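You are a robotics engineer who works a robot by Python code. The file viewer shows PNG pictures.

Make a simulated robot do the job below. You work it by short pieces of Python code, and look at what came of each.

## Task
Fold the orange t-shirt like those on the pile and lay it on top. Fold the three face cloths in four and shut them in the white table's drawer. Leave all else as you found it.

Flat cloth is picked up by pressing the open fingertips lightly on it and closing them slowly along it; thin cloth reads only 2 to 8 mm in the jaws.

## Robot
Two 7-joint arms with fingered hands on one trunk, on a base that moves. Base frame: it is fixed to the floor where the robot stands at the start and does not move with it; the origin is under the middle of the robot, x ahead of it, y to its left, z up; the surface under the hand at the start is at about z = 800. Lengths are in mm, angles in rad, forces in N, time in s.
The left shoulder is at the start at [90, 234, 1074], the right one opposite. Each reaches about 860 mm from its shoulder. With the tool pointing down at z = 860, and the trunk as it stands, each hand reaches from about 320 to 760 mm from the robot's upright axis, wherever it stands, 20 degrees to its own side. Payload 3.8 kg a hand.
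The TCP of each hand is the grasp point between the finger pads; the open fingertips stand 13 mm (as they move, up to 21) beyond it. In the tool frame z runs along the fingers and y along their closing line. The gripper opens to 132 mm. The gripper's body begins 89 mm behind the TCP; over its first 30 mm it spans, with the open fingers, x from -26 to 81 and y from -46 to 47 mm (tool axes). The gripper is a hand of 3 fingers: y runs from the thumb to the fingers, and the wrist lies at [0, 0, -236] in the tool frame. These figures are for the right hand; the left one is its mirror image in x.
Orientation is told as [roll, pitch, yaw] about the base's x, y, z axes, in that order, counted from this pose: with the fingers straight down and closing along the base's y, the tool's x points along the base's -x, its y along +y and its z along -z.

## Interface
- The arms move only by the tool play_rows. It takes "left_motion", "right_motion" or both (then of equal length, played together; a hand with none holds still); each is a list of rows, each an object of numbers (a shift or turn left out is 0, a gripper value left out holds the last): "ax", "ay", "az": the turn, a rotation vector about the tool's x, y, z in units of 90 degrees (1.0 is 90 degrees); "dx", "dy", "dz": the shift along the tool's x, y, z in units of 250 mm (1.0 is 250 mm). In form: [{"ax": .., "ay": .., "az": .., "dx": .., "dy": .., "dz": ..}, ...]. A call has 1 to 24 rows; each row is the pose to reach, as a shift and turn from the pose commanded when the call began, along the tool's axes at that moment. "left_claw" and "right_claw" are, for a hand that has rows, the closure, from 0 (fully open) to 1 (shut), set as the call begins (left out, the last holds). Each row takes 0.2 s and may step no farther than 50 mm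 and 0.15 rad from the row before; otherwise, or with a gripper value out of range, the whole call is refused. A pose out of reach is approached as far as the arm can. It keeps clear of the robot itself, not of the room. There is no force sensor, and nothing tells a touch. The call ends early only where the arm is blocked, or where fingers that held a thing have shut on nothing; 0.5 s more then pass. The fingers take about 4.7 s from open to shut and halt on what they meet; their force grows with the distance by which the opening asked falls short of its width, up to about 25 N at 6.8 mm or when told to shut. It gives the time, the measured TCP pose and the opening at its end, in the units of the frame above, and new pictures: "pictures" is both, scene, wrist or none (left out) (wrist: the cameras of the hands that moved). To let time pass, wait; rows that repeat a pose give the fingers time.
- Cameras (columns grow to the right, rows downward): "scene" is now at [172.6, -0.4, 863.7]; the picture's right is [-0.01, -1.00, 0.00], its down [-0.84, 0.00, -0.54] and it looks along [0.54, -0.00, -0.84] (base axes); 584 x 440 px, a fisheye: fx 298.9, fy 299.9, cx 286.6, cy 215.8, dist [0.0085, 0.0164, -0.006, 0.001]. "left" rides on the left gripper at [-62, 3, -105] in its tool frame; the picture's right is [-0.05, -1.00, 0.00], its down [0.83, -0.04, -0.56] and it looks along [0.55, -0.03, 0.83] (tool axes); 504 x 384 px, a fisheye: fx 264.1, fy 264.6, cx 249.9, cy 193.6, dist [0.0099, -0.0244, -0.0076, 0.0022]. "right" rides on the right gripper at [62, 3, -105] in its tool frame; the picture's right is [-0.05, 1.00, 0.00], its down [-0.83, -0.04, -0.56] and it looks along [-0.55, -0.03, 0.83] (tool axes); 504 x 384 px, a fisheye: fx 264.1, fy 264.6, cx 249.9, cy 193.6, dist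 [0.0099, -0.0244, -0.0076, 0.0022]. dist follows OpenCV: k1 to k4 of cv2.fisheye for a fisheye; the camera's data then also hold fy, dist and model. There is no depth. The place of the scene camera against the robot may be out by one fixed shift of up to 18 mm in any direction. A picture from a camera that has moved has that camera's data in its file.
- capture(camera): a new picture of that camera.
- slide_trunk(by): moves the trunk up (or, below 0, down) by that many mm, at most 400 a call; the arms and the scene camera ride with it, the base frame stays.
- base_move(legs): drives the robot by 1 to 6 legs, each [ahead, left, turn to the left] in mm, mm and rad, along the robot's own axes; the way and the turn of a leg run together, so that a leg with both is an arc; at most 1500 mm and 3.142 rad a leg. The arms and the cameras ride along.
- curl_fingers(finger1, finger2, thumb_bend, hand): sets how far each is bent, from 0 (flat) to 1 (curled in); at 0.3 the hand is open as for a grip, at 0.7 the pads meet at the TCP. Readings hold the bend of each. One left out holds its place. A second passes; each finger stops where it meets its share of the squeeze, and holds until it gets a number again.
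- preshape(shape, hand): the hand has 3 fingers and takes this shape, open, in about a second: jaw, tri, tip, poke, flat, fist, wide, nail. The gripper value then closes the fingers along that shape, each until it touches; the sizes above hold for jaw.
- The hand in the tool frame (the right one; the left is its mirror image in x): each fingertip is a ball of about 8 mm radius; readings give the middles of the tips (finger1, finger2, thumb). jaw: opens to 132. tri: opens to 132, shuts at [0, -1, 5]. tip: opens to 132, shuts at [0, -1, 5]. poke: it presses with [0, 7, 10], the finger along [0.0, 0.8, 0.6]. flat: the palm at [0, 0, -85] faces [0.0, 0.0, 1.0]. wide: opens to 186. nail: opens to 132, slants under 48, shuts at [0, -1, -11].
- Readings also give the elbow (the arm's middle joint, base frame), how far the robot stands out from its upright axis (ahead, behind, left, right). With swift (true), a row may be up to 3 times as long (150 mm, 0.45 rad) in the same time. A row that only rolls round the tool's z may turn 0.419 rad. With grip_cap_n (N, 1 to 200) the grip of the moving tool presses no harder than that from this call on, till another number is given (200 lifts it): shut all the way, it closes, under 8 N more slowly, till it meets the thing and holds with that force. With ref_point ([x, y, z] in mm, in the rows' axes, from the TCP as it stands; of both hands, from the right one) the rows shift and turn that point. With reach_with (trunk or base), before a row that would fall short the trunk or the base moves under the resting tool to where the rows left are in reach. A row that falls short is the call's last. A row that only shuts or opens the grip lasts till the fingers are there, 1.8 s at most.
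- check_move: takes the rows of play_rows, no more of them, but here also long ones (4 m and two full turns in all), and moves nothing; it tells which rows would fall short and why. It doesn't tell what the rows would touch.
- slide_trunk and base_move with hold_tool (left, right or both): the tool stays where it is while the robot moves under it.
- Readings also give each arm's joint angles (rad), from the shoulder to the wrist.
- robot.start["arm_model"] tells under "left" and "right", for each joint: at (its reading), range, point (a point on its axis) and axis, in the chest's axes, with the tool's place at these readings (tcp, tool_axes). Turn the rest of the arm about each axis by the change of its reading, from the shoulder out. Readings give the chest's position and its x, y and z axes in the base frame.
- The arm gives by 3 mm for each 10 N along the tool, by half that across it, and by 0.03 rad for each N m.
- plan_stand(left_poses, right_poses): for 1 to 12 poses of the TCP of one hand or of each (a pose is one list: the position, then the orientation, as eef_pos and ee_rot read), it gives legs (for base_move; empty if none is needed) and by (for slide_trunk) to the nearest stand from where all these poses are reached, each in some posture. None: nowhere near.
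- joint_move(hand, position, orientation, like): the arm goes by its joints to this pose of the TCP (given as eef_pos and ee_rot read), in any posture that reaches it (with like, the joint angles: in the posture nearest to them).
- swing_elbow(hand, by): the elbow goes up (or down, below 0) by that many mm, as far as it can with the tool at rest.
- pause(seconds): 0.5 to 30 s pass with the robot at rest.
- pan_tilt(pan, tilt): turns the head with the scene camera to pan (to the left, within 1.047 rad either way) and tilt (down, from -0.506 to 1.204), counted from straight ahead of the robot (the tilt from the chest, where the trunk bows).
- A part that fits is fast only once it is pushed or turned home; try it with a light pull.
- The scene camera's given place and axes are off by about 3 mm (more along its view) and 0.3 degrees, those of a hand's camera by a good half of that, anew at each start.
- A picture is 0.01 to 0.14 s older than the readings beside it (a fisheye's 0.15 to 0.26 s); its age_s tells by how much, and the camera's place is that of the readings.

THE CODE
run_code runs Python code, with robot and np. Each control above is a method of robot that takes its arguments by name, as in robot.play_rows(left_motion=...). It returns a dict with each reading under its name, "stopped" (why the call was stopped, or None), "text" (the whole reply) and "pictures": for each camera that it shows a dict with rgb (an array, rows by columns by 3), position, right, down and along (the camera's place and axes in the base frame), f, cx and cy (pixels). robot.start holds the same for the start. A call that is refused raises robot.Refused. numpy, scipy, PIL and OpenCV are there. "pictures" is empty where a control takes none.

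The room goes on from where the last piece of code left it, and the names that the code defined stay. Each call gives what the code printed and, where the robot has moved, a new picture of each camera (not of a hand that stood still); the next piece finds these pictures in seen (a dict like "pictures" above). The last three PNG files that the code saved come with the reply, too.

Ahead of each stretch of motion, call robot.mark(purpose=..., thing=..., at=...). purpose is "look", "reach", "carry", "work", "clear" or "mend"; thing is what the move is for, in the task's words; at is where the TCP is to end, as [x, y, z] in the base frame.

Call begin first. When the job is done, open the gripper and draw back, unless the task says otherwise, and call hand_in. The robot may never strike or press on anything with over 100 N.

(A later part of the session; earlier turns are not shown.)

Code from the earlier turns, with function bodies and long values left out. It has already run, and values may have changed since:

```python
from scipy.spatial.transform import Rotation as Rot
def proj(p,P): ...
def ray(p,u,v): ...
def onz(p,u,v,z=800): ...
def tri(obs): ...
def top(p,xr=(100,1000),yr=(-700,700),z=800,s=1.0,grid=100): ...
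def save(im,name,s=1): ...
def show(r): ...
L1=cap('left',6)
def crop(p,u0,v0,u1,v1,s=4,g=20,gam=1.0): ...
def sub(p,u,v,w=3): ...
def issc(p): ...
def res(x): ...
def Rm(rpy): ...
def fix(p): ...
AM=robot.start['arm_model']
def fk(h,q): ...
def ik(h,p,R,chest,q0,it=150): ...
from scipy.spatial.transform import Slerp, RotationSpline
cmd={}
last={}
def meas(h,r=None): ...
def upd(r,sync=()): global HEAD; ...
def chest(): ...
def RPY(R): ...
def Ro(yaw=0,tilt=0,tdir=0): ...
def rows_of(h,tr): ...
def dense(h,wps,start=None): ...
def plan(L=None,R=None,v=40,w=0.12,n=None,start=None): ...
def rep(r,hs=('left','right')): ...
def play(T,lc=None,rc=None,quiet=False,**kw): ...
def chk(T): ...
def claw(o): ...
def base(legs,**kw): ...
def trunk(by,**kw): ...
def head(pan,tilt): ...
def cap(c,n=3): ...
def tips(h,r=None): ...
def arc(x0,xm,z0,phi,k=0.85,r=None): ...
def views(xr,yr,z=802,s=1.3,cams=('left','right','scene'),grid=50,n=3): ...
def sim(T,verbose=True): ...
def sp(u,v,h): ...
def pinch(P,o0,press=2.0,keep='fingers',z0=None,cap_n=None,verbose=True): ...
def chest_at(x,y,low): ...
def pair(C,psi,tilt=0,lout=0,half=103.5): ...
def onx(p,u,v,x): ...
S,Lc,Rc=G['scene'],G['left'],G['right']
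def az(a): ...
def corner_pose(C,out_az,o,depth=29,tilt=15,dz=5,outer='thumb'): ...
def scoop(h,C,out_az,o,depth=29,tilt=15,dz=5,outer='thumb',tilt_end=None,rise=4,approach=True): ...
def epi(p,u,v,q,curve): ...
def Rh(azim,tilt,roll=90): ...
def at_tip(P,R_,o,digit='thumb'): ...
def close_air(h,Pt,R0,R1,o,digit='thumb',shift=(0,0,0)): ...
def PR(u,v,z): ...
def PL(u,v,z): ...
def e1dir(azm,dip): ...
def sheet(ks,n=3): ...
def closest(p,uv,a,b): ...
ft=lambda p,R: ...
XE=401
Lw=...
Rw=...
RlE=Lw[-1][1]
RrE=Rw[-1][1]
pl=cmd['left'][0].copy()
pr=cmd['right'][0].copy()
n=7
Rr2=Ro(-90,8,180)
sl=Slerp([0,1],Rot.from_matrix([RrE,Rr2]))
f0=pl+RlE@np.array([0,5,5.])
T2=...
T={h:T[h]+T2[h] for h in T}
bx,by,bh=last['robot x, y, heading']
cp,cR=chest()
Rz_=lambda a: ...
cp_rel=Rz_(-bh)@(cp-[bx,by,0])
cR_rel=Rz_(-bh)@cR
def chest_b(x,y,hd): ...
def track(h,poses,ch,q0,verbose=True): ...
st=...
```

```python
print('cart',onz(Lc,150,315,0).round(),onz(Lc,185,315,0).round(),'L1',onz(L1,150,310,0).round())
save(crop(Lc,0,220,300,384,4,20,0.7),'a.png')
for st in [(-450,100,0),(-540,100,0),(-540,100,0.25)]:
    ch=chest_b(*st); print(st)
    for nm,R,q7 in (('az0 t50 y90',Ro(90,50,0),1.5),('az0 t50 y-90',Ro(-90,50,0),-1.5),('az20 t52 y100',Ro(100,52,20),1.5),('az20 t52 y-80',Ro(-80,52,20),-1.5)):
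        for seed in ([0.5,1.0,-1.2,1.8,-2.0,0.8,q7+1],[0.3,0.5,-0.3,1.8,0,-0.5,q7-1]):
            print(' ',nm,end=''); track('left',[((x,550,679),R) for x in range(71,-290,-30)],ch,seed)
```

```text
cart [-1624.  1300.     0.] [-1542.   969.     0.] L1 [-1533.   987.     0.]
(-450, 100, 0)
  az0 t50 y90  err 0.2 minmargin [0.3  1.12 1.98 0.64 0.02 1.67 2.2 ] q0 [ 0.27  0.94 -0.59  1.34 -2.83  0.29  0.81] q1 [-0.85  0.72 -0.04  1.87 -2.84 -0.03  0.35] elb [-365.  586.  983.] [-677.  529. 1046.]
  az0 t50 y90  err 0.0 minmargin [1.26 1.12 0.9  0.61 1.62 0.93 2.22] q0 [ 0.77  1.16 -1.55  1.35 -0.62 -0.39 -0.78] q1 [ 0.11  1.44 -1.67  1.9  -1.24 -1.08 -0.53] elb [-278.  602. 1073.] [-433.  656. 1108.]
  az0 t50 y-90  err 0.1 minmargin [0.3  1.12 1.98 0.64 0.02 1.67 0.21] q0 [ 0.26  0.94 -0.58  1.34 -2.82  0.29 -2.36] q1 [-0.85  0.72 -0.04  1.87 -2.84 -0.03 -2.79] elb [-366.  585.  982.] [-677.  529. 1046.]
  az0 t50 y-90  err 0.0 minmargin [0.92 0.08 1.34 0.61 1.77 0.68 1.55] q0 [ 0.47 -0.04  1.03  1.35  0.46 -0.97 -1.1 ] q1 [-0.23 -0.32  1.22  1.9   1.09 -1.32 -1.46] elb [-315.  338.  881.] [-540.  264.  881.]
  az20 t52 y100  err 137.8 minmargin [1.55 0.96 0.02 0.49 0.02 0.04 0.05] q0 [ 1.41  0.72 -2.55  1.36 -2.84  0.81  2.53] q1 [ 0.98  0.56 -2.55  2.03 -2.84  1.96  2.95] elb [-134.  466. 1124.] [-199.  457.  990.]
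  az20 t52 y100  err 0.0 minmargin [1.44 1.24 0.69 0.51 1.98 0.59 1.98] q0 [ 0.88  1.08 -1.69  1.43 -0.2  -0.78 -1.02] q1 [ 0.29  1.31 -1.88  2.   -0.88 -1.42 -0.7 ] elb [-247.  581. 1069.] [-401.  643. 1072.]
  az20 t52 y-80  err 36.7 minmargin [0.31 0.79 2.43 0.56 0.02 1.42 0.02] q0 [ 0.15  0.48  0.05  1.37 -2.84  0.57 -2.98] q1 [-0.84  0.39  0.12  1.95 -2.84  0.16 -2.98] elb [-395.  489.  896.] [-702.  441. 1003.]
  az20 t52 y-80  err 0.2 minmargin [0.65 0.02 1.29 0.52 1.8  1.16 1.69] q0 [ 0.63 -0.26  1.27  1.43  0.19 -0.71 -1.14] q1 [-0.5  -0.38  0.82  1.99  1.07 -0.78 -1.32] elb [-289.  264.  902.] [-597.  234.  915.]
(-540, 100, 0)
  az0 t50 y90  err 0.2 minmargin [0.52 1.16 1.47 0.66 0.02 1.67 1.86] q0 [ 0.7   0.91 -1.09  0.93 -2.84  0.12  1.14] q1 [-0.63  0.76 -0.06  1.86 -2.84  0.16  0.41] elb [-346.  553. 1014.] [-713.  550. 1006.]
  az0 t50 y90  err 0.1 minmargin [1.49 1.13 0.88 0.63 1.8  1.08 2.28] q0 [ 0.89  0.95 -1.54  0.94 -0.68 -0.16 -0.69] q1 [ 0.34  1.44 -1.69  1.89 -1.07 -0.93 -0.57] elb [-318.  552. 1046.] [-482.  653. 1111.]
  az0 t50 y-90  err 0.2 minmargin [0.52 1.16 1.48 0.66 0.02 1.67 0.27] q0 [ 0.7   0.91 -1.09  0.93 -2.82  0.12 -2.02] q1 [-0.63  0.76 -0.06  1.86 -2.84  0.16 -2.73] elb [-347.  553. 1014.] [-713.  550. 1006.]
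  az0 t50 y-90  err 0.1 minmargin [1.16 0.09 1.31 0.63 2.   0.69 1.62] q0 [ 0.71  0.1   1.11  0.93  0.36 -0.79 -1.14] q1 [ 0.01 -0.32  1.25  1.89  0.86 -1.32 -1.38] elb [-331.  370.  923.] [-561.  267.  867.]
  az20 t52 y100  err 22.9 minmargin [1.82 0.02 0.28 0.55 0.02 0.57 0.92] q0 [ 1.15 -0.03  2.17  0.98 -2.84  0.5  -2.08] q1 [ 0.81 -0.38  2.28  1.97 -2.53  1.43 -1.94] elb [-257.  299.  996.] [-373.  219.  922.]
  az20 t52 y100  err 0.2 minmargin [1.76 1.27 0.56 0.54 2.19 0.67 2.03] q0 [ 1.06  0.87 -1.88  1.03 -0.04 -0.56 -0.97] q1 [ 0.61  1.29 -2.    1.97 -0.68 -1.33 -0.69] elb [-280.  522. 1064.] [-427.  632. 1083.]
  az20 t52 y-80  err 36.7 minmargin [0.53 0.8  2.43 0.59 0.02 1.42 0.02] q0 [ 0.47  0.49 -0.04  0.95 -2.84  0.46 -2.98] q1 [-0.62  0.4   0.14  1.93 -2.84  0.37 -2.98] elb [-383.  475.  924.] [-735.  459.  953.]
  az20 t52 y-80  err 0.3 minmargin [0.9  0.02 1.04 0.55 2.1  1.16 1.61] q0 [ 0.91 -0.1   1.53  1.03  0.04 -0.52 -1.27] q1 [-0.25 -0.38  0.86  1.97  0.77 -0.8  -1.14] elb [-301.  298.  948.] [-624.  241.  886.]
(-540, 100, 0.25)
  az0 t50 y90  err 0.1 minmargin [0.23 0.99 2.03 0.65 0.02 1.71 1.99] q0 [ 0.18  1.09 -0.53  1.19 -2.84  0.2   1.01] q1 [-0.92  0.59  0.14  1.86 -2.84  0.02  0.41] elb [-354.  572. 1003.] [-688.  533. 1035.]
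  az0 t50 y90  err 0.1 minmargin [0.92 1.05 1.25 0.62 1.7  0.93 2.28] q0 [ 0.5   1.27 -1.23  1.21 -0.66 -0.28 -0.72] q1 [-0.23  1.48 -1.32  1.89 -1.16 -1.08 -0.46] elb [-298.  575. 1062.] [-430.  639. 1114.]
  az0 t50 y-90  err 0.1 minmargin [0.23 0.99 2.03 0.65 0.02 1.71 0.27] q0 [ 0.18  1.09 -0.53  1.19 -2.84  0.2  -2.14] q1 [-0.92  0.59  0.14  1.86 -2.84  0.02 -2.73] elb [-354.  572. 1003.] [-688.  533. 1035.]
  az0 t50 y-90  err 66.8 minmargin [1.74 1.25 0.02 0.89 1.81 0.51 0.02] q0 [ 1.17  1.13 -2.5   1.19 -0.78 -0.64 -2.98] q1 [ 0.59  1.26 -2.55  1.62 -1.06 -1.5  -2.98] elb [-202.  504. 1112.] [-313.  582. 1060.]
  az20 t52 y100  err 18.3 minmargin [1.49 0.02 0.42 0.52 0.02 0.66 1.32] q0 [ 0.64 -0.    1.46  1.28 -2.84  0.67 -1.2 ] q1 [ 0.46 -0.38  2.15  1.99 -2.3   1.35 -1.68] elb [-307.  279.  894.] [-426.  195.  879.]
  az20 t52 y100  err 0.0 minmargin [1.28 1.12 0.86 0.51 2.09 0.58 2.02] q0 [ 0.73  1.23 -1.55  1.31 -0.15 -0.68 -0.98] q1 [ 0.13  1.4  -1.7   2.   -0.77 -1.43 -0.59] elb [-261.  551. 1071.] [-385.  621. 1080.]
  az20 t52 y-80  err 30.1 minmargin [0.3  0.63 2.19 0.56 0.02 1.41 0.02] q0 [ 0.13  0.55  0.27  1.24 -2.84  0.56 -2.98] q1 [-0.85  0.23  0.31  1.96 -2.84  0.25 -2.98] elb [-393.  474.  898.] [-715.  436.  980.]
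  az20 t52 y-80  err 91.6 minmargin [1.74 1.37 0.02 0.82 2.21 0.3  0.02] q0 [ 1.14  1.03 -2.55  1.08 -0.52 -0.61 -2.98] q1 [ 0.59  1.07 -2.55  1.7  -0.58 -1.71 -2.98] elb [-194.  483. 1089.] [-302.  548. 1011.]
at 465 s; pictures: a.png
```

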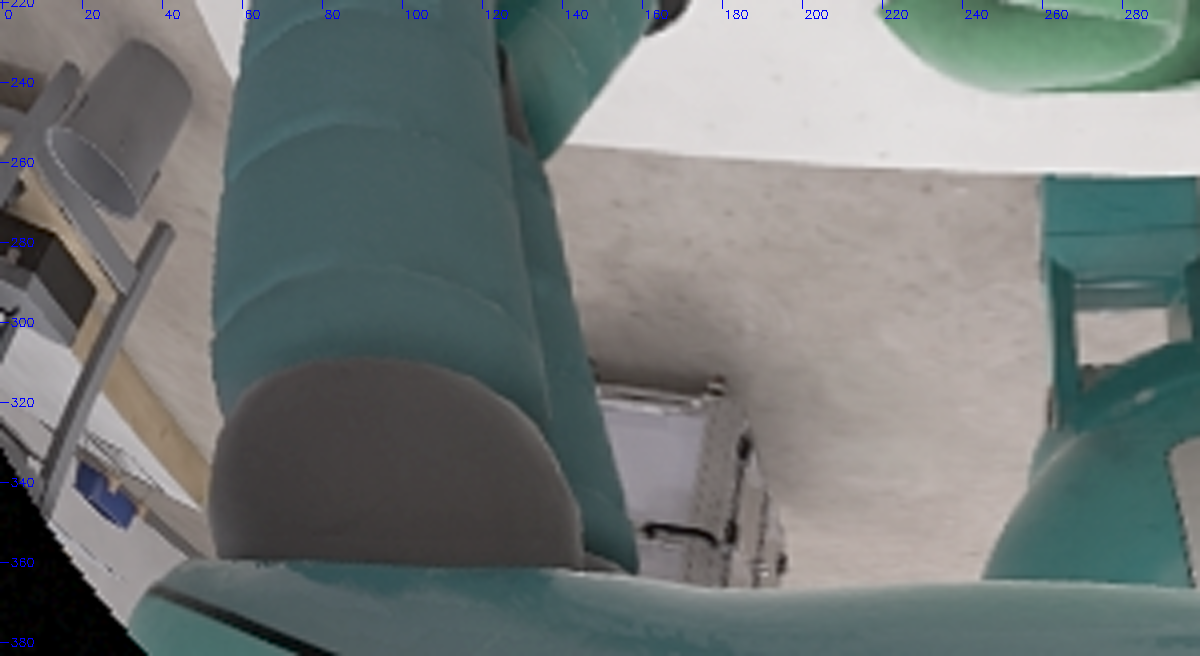

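```python
def ride(x,y,hd=0.0):
    bx,by,bh=last['robot x, y, heading']; d=Rz_(-bh)[:2,:2]@np.array([x-bx,y-by])
    return base([[float(d[0]),float(d[1]),float(hd-bh)]])
robot.mark(purpose='reach',thing="white table's drawer",at=[-100,370,960])
r=ride(-540,95)
head(0.62,0.5)
sD=cap('scene',5); lD=cap('left',3); save(sD['rgb'],'a.png',2); print(sD['position'])
```

```text
stopped:None | time:470.1 | left_eef_pos:[-92.6, 362.1, 960.9] | left_ee_rot:[-0.044, -0.436, -0.405] | left_opening:40.9 | right_eef_pos:[-84.8, -87.2, 1001.3] | right_ee_rot:[0.119, -0.068, -1.037] | right_opening:45.1 | robot x, y, heading:[-519.5, 82.5, 0.015] | chest position:[-540.1, 82.6, 1183.4] | trunk travel left (down, up):[-481.0, 0.0]
[-336.028  155.388 1055.2  ]
at 471 s; pictures: scene, right, left, a.png
```

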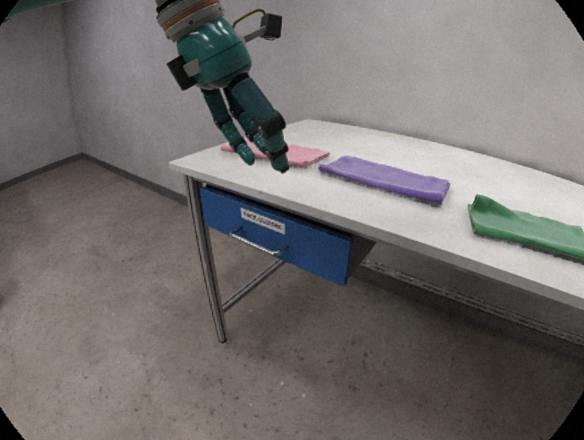

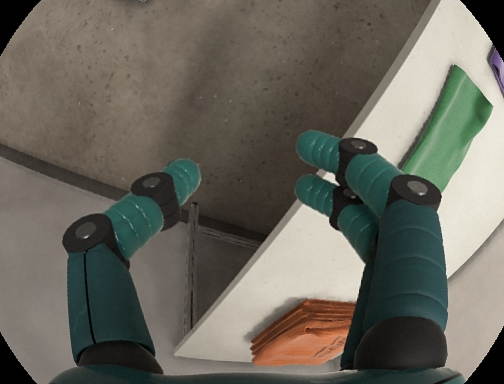

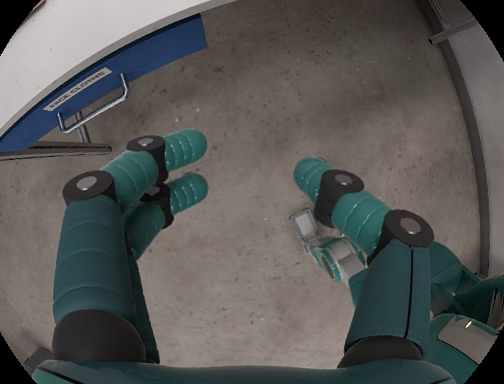

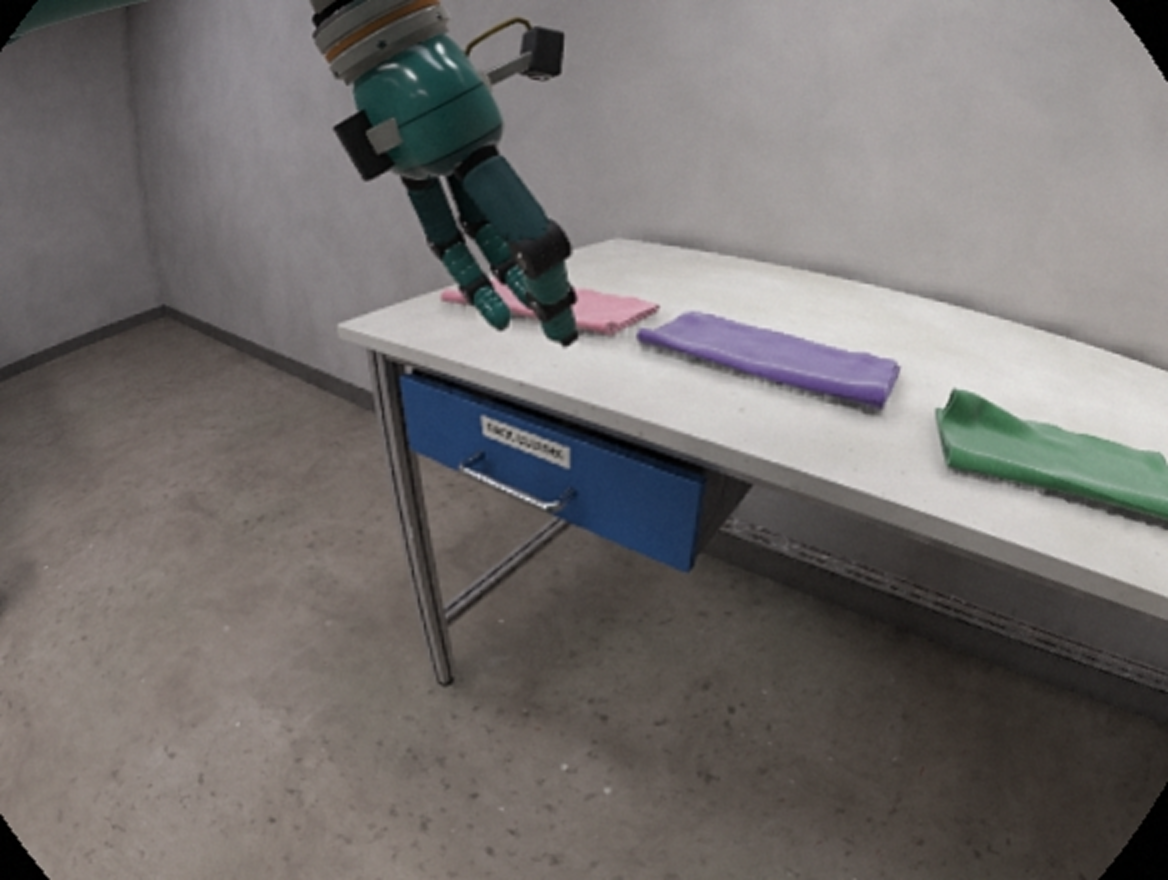

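```python
save(crop(sD,190,175,370,295,6,10,0.7),'a.png'); save(crop(lD,30,0,220,150,6,10,0.7),'b.png')
```

```text
at 471 s; pictures: a.png, b.png
```

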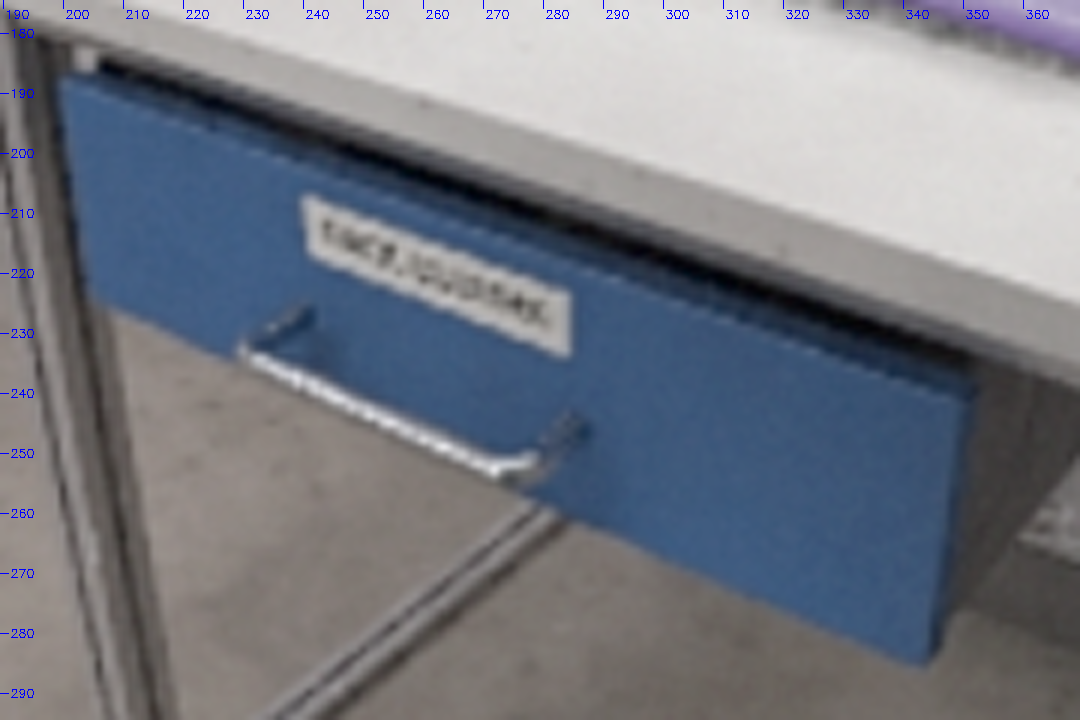

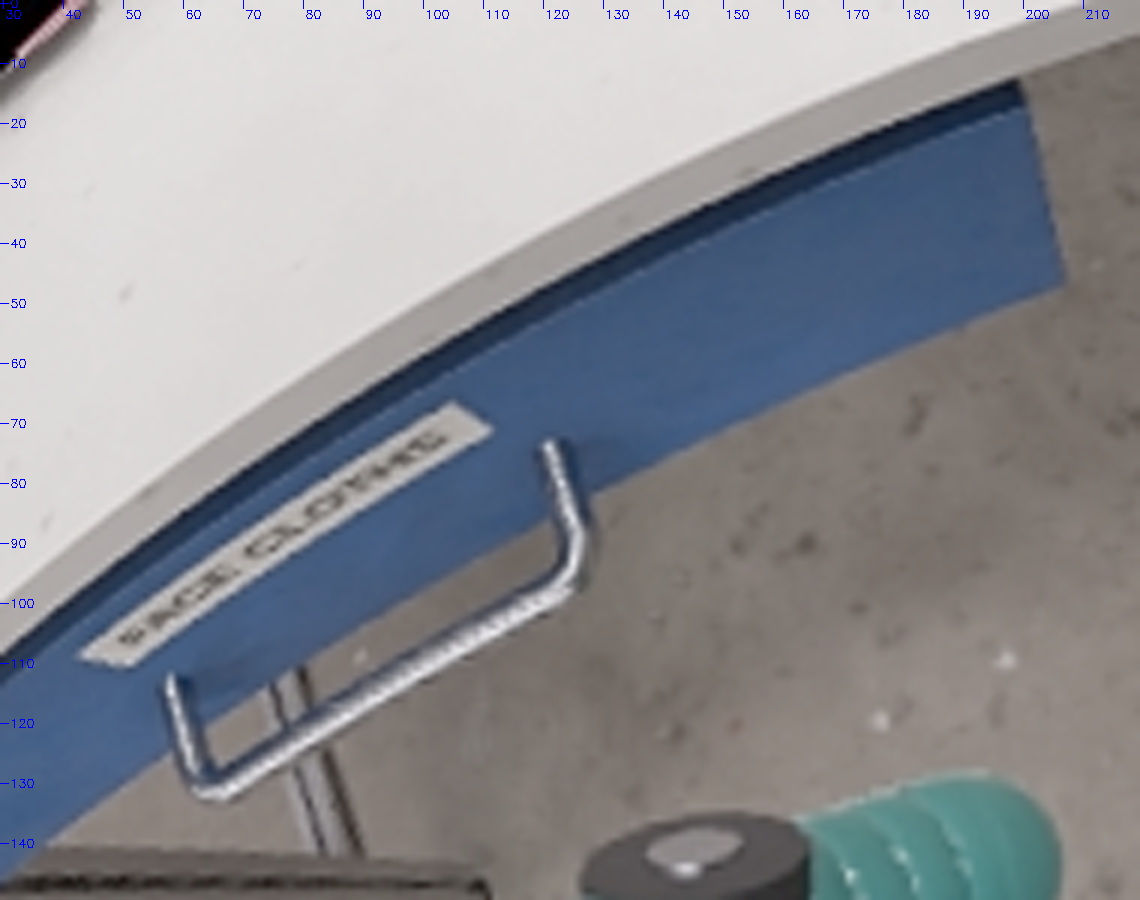

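```python
for nm,a,b in [('bar L',(230,232.5),(64,131)),('bar R',(275,253),(125,96)),('foot L',(240.5,226),(57.5,112)),('foot R',(286,245),(121,73)),('front TR',(349.5,241.5),(200.5,17)),('front BR',(343.5,285.5),(207,47)),('label TL',(239.5,207),(42.5,108.5)),('label BR',(284,234),(111.5,71))]:
    print(nm,tri([(sD,*a),(lD,*b)]))
print('bar',[epi(lD,*uv,sD,[(230,232.5),(252,243.5),(273,253)]) for uv in [(80,122),(95,113),(110,104)]])
```

```text
bar L (array([ 81.707, 632.61 , 670.912]), [2.042323158536811, 2.042323158536548])
bar R (array([ 81.363, 494.771, 669.307]), [0.9526565046606601, 0.9526565046606875])
foot L (array([124.924, 638.351, 667.109]), [2.087012328956963, 2.0870123289567992])
foot R (array([121.895, 490.904, 670.297]), [1.9181398878057212, 1.9181398878054532])
front TR (array([118.618, 337.624, 740.914]), [0.863392099866113, 0.8633920998660825])
front BR (array([119.039, 338.266, 626.804]), [0.12024254270350561, 0.12024254270356483])
label TL (array([119.445, 629.778, 726.421]), [2.526510379014777, 2.5265103790147734])
label BR (array([120.546, 496.196, 698.605]), [1.3185148449192332, 1.318514844919135])
bar [(array([ 81. , 592.6, 669.1]), np.float64(0.1)), (array([ 81.3, 558.9, 667.4]), np.float64(0.1)), (array([ 82.2, 526.8, 666.6]), np.float64(0.1))]
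at 471 s; pictures: none, as the robot has not moved
```

```python
print('table edge',[onz(lD,*uv,800).round() for uv in [(100,50),(160,16)]],onz(sD,169,163,800).round())
HB=np.array([81.5,563,668.5]); RH=Ro(90,55,0)
pre=HB-55*RH[:,2]
T=plan(L=[((-50,470,850),Ro(35,38,-10)),(pre,RH)],v=40,w=0.12)
print(len(T['left']),sim(T)); print(chk(T)['text'][:300])
q=np.array(last['left_joint angles'])
for p,R in T['left'][::2]+[(HB+6*RH[:,2],RH)]+[(HB+[dx,0,0],RH) for dx in (-50,-100,-200,-300,-350)]:
    q,e,el=ik('left',p,R,chest(),q,60); print(p.round(),round(e,1),q.round(2))
```

```text
table edge [array([105., 468., 800.]), array([109., 385., 800.])] [ 97. 896. 800.]
left err 0.1 margins [1.48 0.97 1.67 0.33 0.31 0.96 1.99] q4 1.15 2.19 elbow z 981
20 True
every row is in reach
left fingertips at the last pose, as now bent (base frame): [[24.0, 576.0, 675.0], [24.0, 552.0, 675.0], [56.0, 564.0, 722.0]]
every row is in reach
left fingertips at the last pose, as now bent (base frame): [[24.0, 576.0, 675.0], [24.0, 552.0, 675.0], [56.0, 564.0, 722.0]]
[-92. 365. 958.] 0.1 [ 0.97  1.53 -0.89  2.19 -1.76  1.05 -1.01]
[-89. 381. 945.] 0.0 [ 0.9   1.57 -0.89  2.18 -1.81  0.95 -0.89]
[-81. 406. 922.] 0.1 [ 0.79  1.59 -0.89  2.15 -1.91  0.82 -0.67]
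[-70. 431. 896.] 0.2 [ 0.7   1.58 -0.89  2.1  -2.05  0.72 -0.43]
[-58. 455. 868.] 0.1 [ 0.61  1.54 -0.88  2.03 -2.2   0.65 -0.16]
[-45. 479. 838.] 0.1 [ 0.51  1.47 -0.83  1.93 -2.33  0.58  0.07]
[-27. 502. 805.] 0.1 [ 0.41  1.36 -0.77  1.79 -2.45  0.47  0.26]
[ -7. 525. 769.] 0.2 [ 0.35  1.21 -0.68  1.6  -2.53  0.37  0.39]
[ 17. 547. 731.] 0.0 [ 0.34  1.03 -0.61  1.37 -2.57  0.27  0.46]
[ 33. 560. 705.] 0.2 [ 0.37  0.92 -0.59  1.19 -2.56  0.19  0.49]
[ 86. 563. 665.] 0.3 [ 0.72  0.8  -1.11  0.66 -2.33 -0.11  0.61]
[ 32. 563. 668.] 0.1 [ 0.4   0.84 -0.61  1.02 -2.42  0.08  0.33]
[-18. 563. 668.] 0.3 [ 0.19  0.83 -0.41  1.22 -2.52  0.15  0.31]
[-118.  563.  668.] 0.0 [-0.14  0.81 -0.22  1.49 -2.63  0.15  0.31]
[-218.  563.  668.] 0.0 [-0.43  0.8  -0.13  1.65 -2.68  0.05  0.3 ]
[-268.  563.  668.] 0.1 [-0.56  0.79 -0.1   1.69 -2.69 -0.03  0.28]
at 471 s; pictures: scene
```

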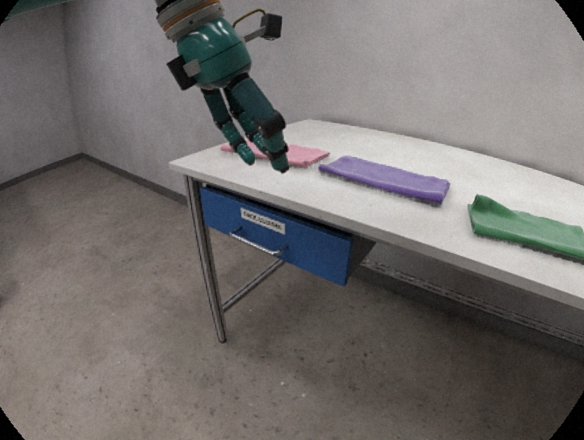

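```python
robot.mark(purpose='reach',thing="white table's drawer",at=list(HB))
play(T,lc=claw(32))
l=cap('left',3); save(l['rgb'],'a.png',2); print(tips('left'))
print(proj(l,np.array([HB+[0,dy,0] for dy in (-60,0,60)]))[0])
```

```text
t=475.9 stopped=None
 left: [ 36.1 562.5 701. ] err [-0.347 -0.5    0.953] roterr [ 0.2 -0.1  0.1] open 31.9 q [ 0.36  0.88 -0.54  1.15 -2.5   0.18  0.39] elbow [-420.9, 556.1, 976.8]
[[ 26.304 574.347 678.103]
 [ 26.692 550.348 678.162]
 [ 53.754 562.085 718.802]]
[[245.025 208.887]
 [248.72  134.048]
 [253.709  39.672]]
at 476 s; pictures: scene, left, a.png
```

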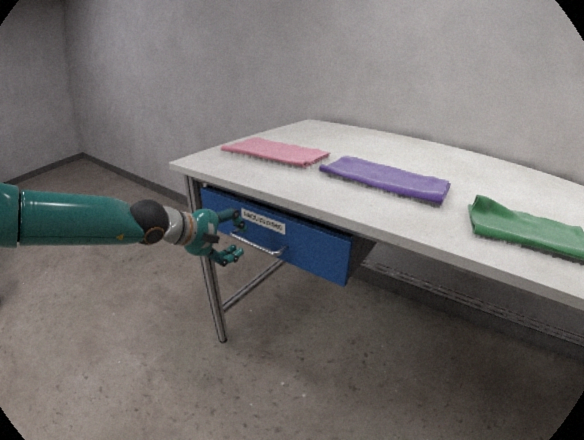

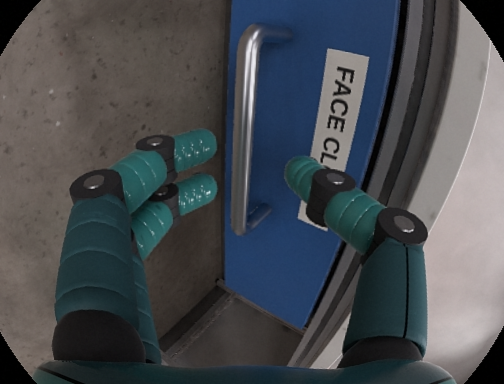

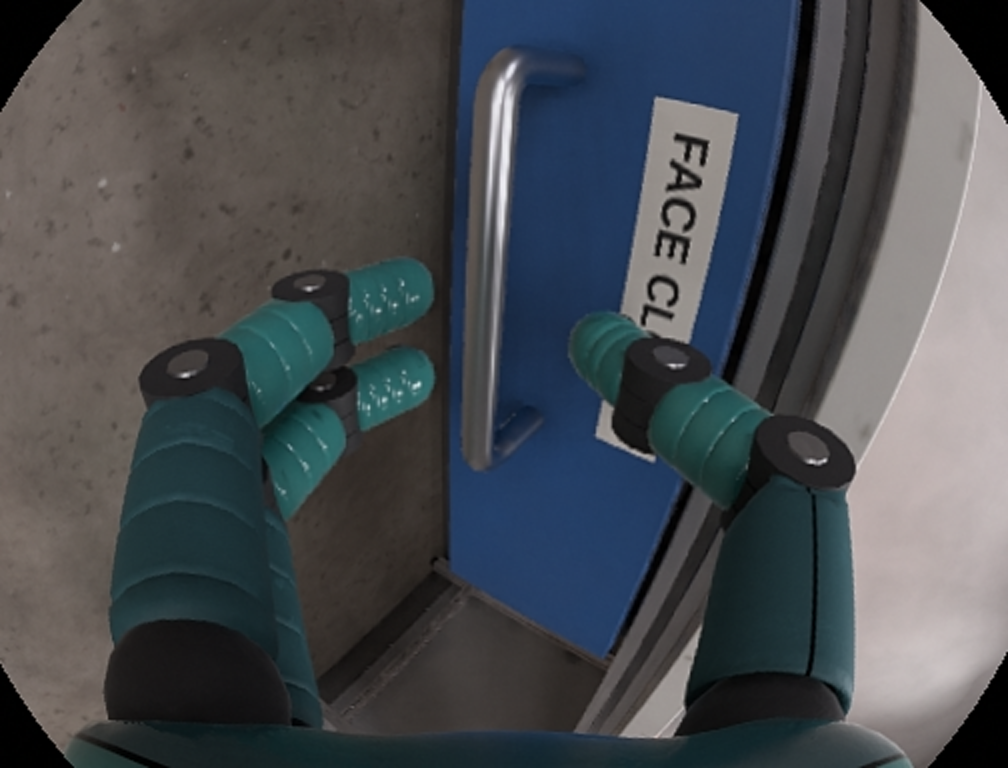

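```python
a=tri([(l,254,29),(lD,64,131)]); b=tri([(l,239,230),(lD,125,96)]); print(a,b,tri([(l,290,35),(lD,57.5,112)]),tri([(l,268,208),(lD,121,73)]))
pts=[epi(l,*uv,lD,[(64,131),(80,122),(95,113),(110,104),(125,96)])[0] for uv in [(246,80),(243,130),(240,190)]]; print(pts)
HB=np.mean(pts,0); HB[1]=563; print(HB)
assert np.linalg.norm(HB-[81.5,563,668.5])<9
pg=HB+5*RH[:,2]
play(plan(L=[(pg,RH)],v=18),quiet=True); print(tips('left'))
r=play(plan(L=[(pg,RH)],n=6),lc=1); print(r['left_fingertips'])
robot.mark(purpose='work',thing="white table's drawer",at=list(pg-[300,0,0]))
r=play(plan(L=[(pg-[120,0,0],RH)],v=22)); print(r['left_fingertips'])
save(cap('scene',2)['rgb'],'a.png',2)
```

```text
(array([ 82.777, 630.609, 668.713]), [1.484295809213811, 1.484295809213713]) (array([ 75.045, 491.792, 672.74 ]), [4.592659847589251, 4.592659847589365]) (array([121.763, 630.026, 672.996]), [2.348733913645865, 2.348733913646086]) (array([118.681, 486.336, 671.834]), [3.983339103560361, 3.983339103560379])
[array([ 83.2, 597.4, 663.3]), array([ 83.4, 563.8, 662.5]), array([ 84. , 515.9, 661.4])]
[ 83.533 563.    662.4  ]
[[ 75.516 576.265 637.255]
 [ 75.88  552.266 637.411]
 [100.083 565.432 674.761]]
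t=480.1 stopped=None
 left: [ 87.1 563.1 660. ] err [-0.529  0.1    0.468] roterr [-0.1  0.1  0.1] open 0.0 q [ 0.76  0.78 -1.23  0.6  -2.25 -0.16  0.62] elbow [-321.1, 506.3, 995.9]
[[-11.3, 4.9, 4.3], [11.9, 4.6, 4.8], [0.3, -4.8, 3.3]]
t=482.2 stopped=None
 left: [-30.4 562.5 662.7] err [ 1.971 -0.5    3.168] roterr [ 0.1 -0.3 -0.1] open 0.0 q [ 0.15  0.8  -0.37  1.23 -2.44  0.14  0.17] elbow [-481.9, 547.0, 948.8]
[[-11.3, 1.2, 2.7], [11.2, 0.9, 2.0], [-0.2, -3.2, 1.8]]
at 482 s; pictures: scene, left, a.png
```

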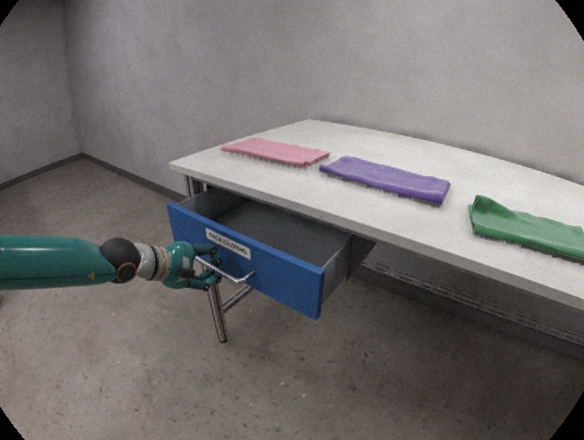

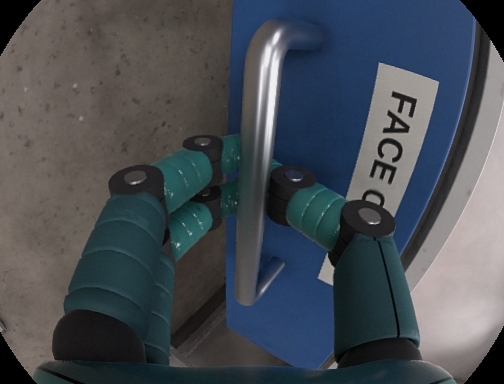

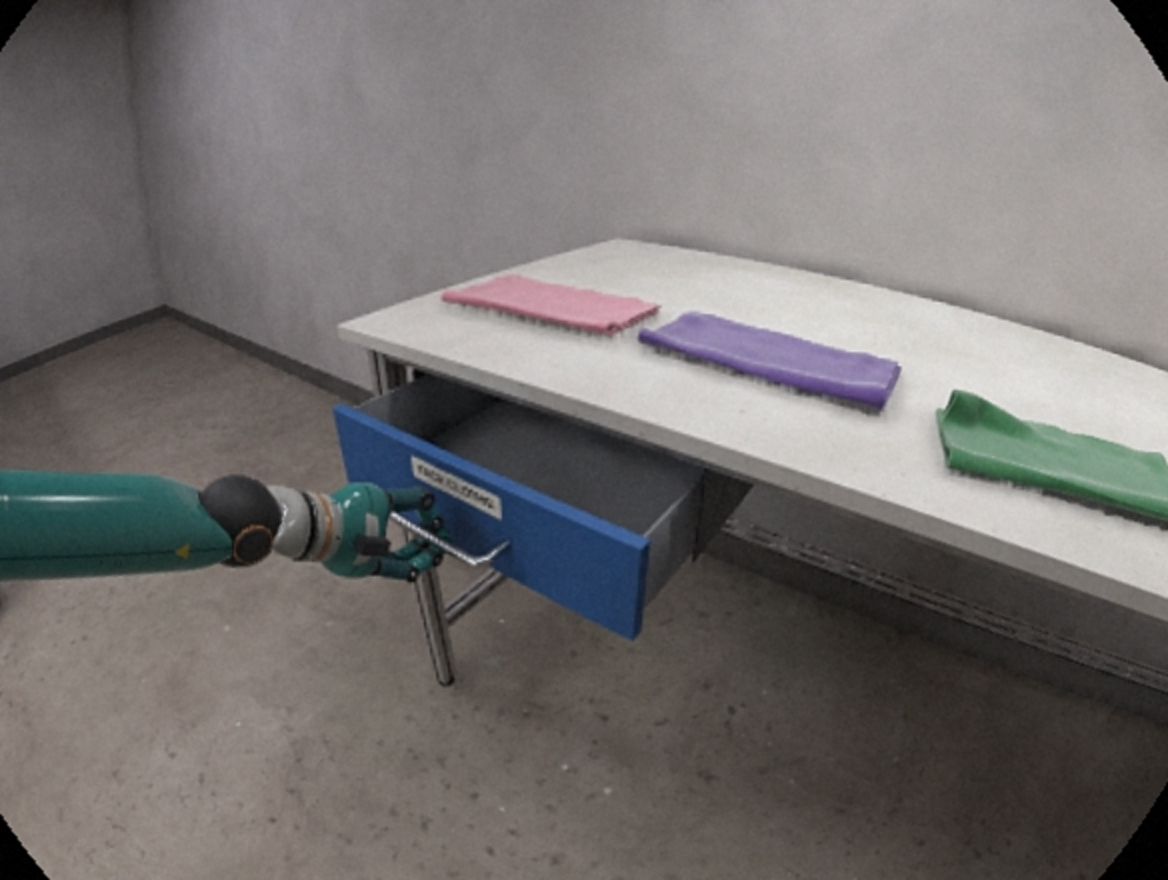

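```python
pz=pg+[0,0,3]
r=play(plan(L=[(pz-[235,0,0],RH)],v=26)); 
for d in (260,285,310,335):
    r=play(plan(L=[(pz-[d,0,0],RH)],n=2),quiet=True); e=meas('left')[0]-cmd['left'][0]; print(d,e,r['left_fingertips'])
    if e[0]>4.5: break
sD2=cap('scene',4); save(sD2['rgb'],'a.png',2)
```

```text
t=484.1 stopped=None
 left: [-145.5  562.9  665.6] err [ 1.871 -0.1    3.068] roterr [ 0.2 -0.3 -0.3] open 0.0 q [-0.22  0.78 -0.17  1.53 -2.49  0.13  0.11] elbow [-594.1, 548.0, 956.9]
260 [ 0.771 -0.3    1.268] [[-12.6, 2.3, 3.2], [11.8, 2.4, 1.7], [-0.5, -1.6, -0.5]]
285 [0.771 0.1   1.568] [[-11.3, 2.4, 3.0], [11.8, 2.4, 1.7], [-0.5, -1.6, -0.5]]
310 [ 1.071 -0.2    1.268] [[-11.3, 2.4, 3.0], [11.8, 2.4, 1.7], [-0.5, -1.6, -0.5]]
335 [ 1.171 -0.2    1.868] [[-11.5, 1.6, 2.9], [11.8, 2.4, 1.7], [-0.5, -1.6, -0.5]]
at 488 s; pictures: scene, left, a.png
```

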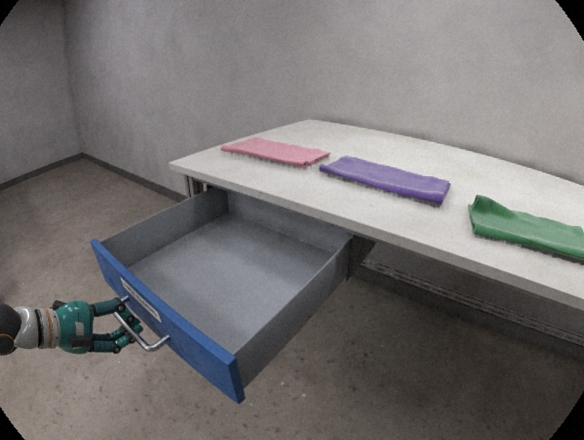

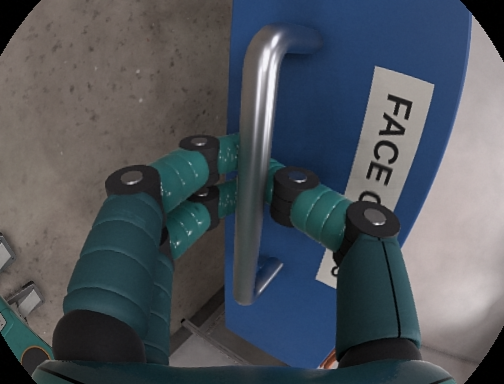

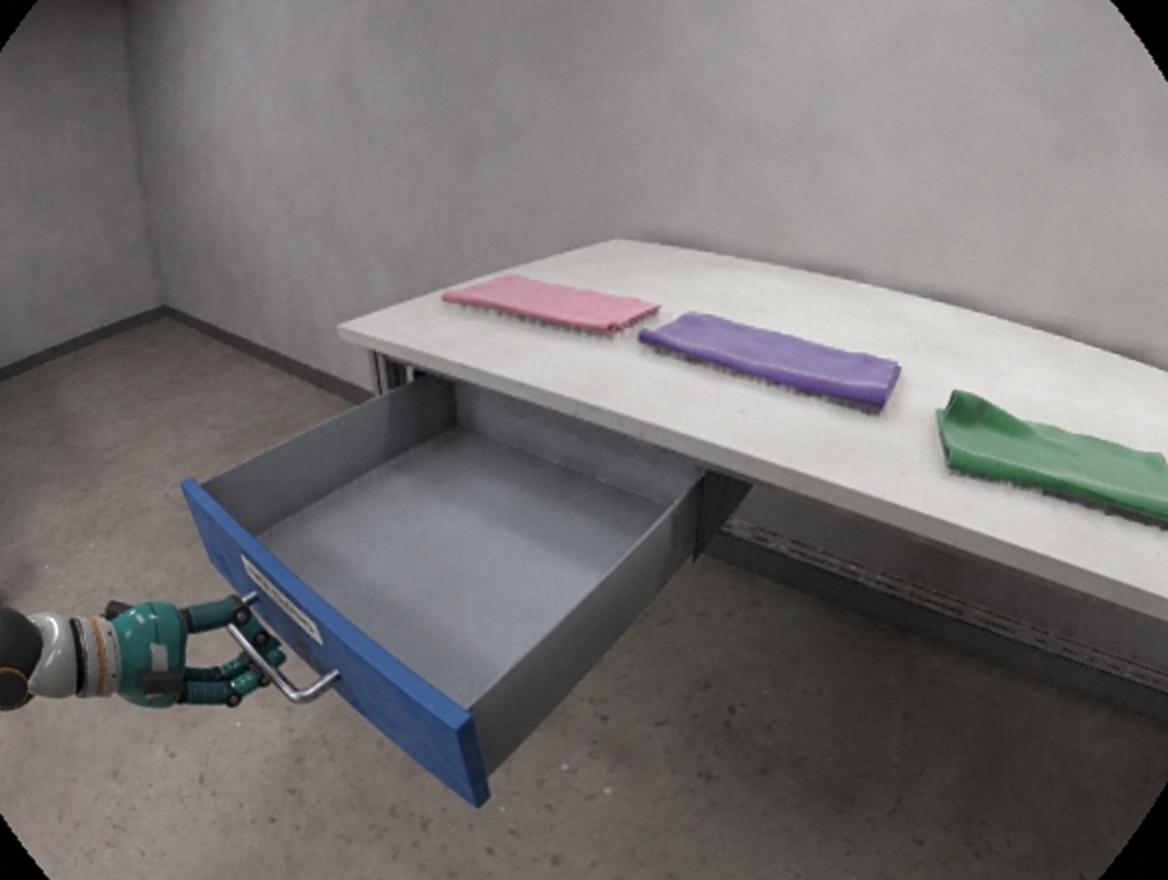

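```python
def ony(p,u,v,y):
    d=ray(p,u,v); return p['position']+d*(y-p['position'][1])/d[1]
print('front TR',ony(sD2,230,361,338).round(),'BR',ony(sD2,239,403.5,338).round(),'TL',onz(sD2,90.5,241.5,741).round(),'back TR',onz(sD2,235,355,741).round())
print('right wall top',[ony(sD2,*uv,346).round() for uv in [(236,355),(300,290),(348,238)]],'bottom',[ony(sD2,*uv,346).round() for uv in [(245,387),(300,330),(345,277)]])
for z in (632,636): print(z,'floor BL',onz(sD2,228.5,212.5,z).round(),'left',onz(sD2,130,267,z).round(),'back',onz(sD2,330,251,z).round())
print('left wall top',[onz(sD2,*uv,733).round() for uv in [(101,243),(160,213),(212,188)]])
save(top(sD2,(-260,260),(300,830),635,1.8,50),'a.png')
```

```text
front TR [-207.  338.  735.] BR [-210.  338.  616.] TL [-216.  772.  741.] back TR [-198.  336.  741.]
right wall top [array([-189.,  346.,  722.]), array([-40., 346., 731.]), array([127., 346., 742.])] bottom [array([-185.,  346.,  627.]), array([-35., 346., 627.]), array([140., 346., 633.])]
632 floor BL [203. 772. 632.] left [-145.  770.  632.] back [209. 423. 632.]
636 floor BL [198. 766. 636.] left [-147.  765.  636.] back [204. 421. 636.]
left wall top [array([-197.,  759.,  733.]), array([-30., 764., 733.]), array([149., 771., 733.])]
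at 488 s; pictures: a.png
```

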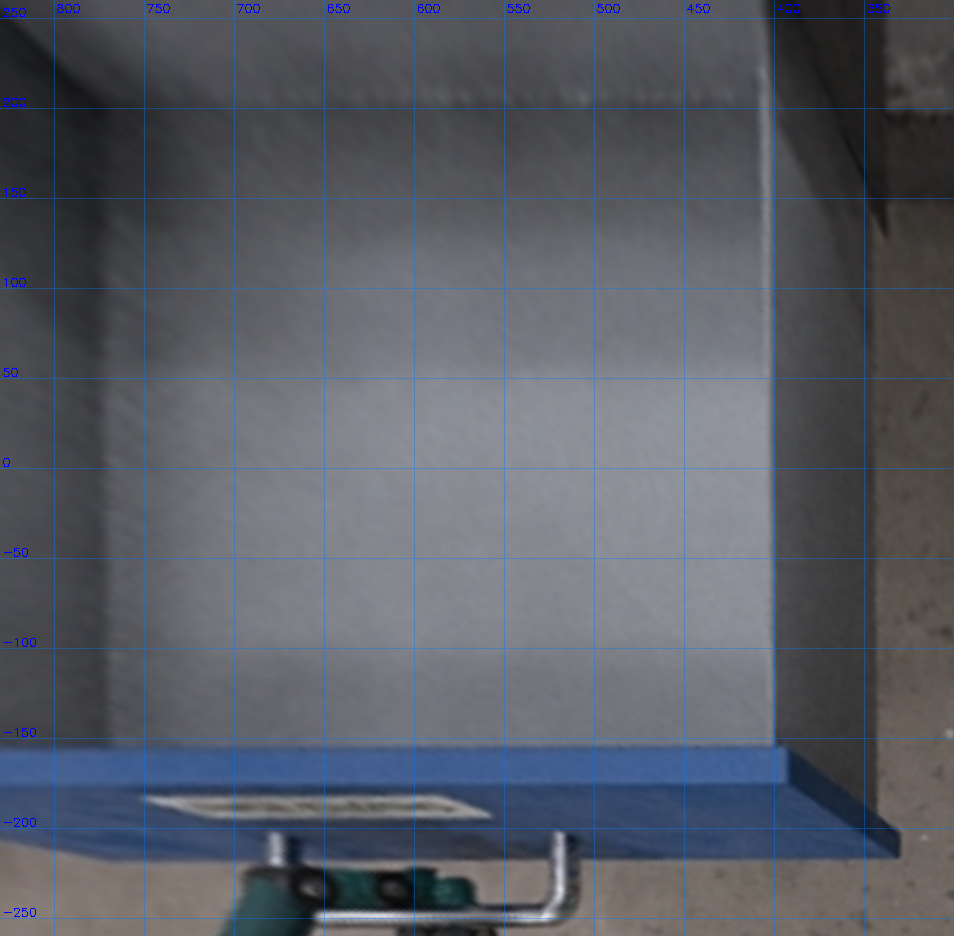

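```python
p0=cmd['left'][0].copy(); P_OPEN=p0.copy()
robot.mark(purpose='clear',thing="white table's drawer",at=[-120,345,965])
T={'left':[(p0+[0.4*i,0,0.3*i],RH) for i in range(1,7)]}
T2=plan(L=[(p0-50*RH[:,2]+[0,0,3],RH),(p0+[-45,-25,140],Ro(65,45,0)),((-200,420,915),Ro(25,20,0)),((-95,345,965),Ro(0))],v=38,w=0.12,start={'left':T['left'][-1]})
T['left']+=T2['left']
print(len(T['left']),sim(T)); print(chk({'left':T['left'][::2]})['text'][:100])
```

```text
left err 10.0 margins [0.02 0.02 1.43 0.02 0.27 0.88 2.2 ] q4 1.65 2.49 elbow z 989
27 False
every row is in reach
left fingertips at the last pose, as now bent (base frame): [[-83.0, 347.0, 962.0], [-107.0, 347.0, 963.0], [-95.0, 343.0, 965.0]]
every row is in reach
left fingertips at the last pose, as now bent (base frame): [[-83.0, 347.0, 96
at 488 s; pictures: scene
```

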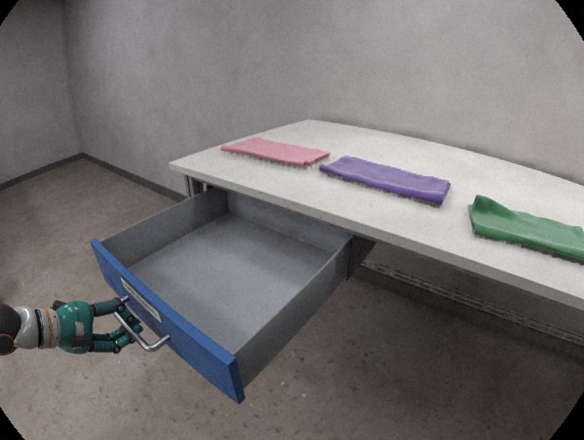

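```python
T={'left':[(p0+[0.4*i,0,0.3*i],RH) for i in range(1,7)]}
T2=plan(L=[(p0-48*RH[:,2]+[0,0,3],RH),(p0+[-25,0,125],Ro(65,36,0)),((-160,470,890),Ro(25,12,0)),((-70,350,965),Ro(0))],v=38,w=0.12,start={'left':T['left'][-1]})
T['left']+=T2['left']
q=np.array(last['left_joint angles']); mind=1e9
for p,R in T['left'][6:]:
    for t in ([-12,25,5],[12,25,5],[0,-25,5],[0,-56,-40],[0,56,-40]):
        X=p+R@np.array(t); mind=min(mind,np.hypot(max(0,-212-X[0]),max(0,X[2]-741)))
print('least gap to the front panel',mind,len(T['left']))
if sim(T) and mind>18:
    play(T,lc=claw(36))
    save(cap('scene',2)['rgb'],'a.png',2)
```

```text
least gap to the front panel 24.2725105194707 27
left err 0.3 margins [0.36 0.74 1.89 0.3  0.37 0.16 2.28] q4 1.65 2.21 elbow z 989
t=494.9 stopped=None
 left: [-70.5 349.5 966. ] err [-0.5 -0.5  1. ] roterr [ 0.1 -0.3 -0.1] open 35.3 q [ 1.13  1.08 -0.77  1.79 -1.7   1.78 -0.7 ] elbow [-282.0, 552.8, 1144.0]
at 495 s; pictures: scene, left, a.png
```

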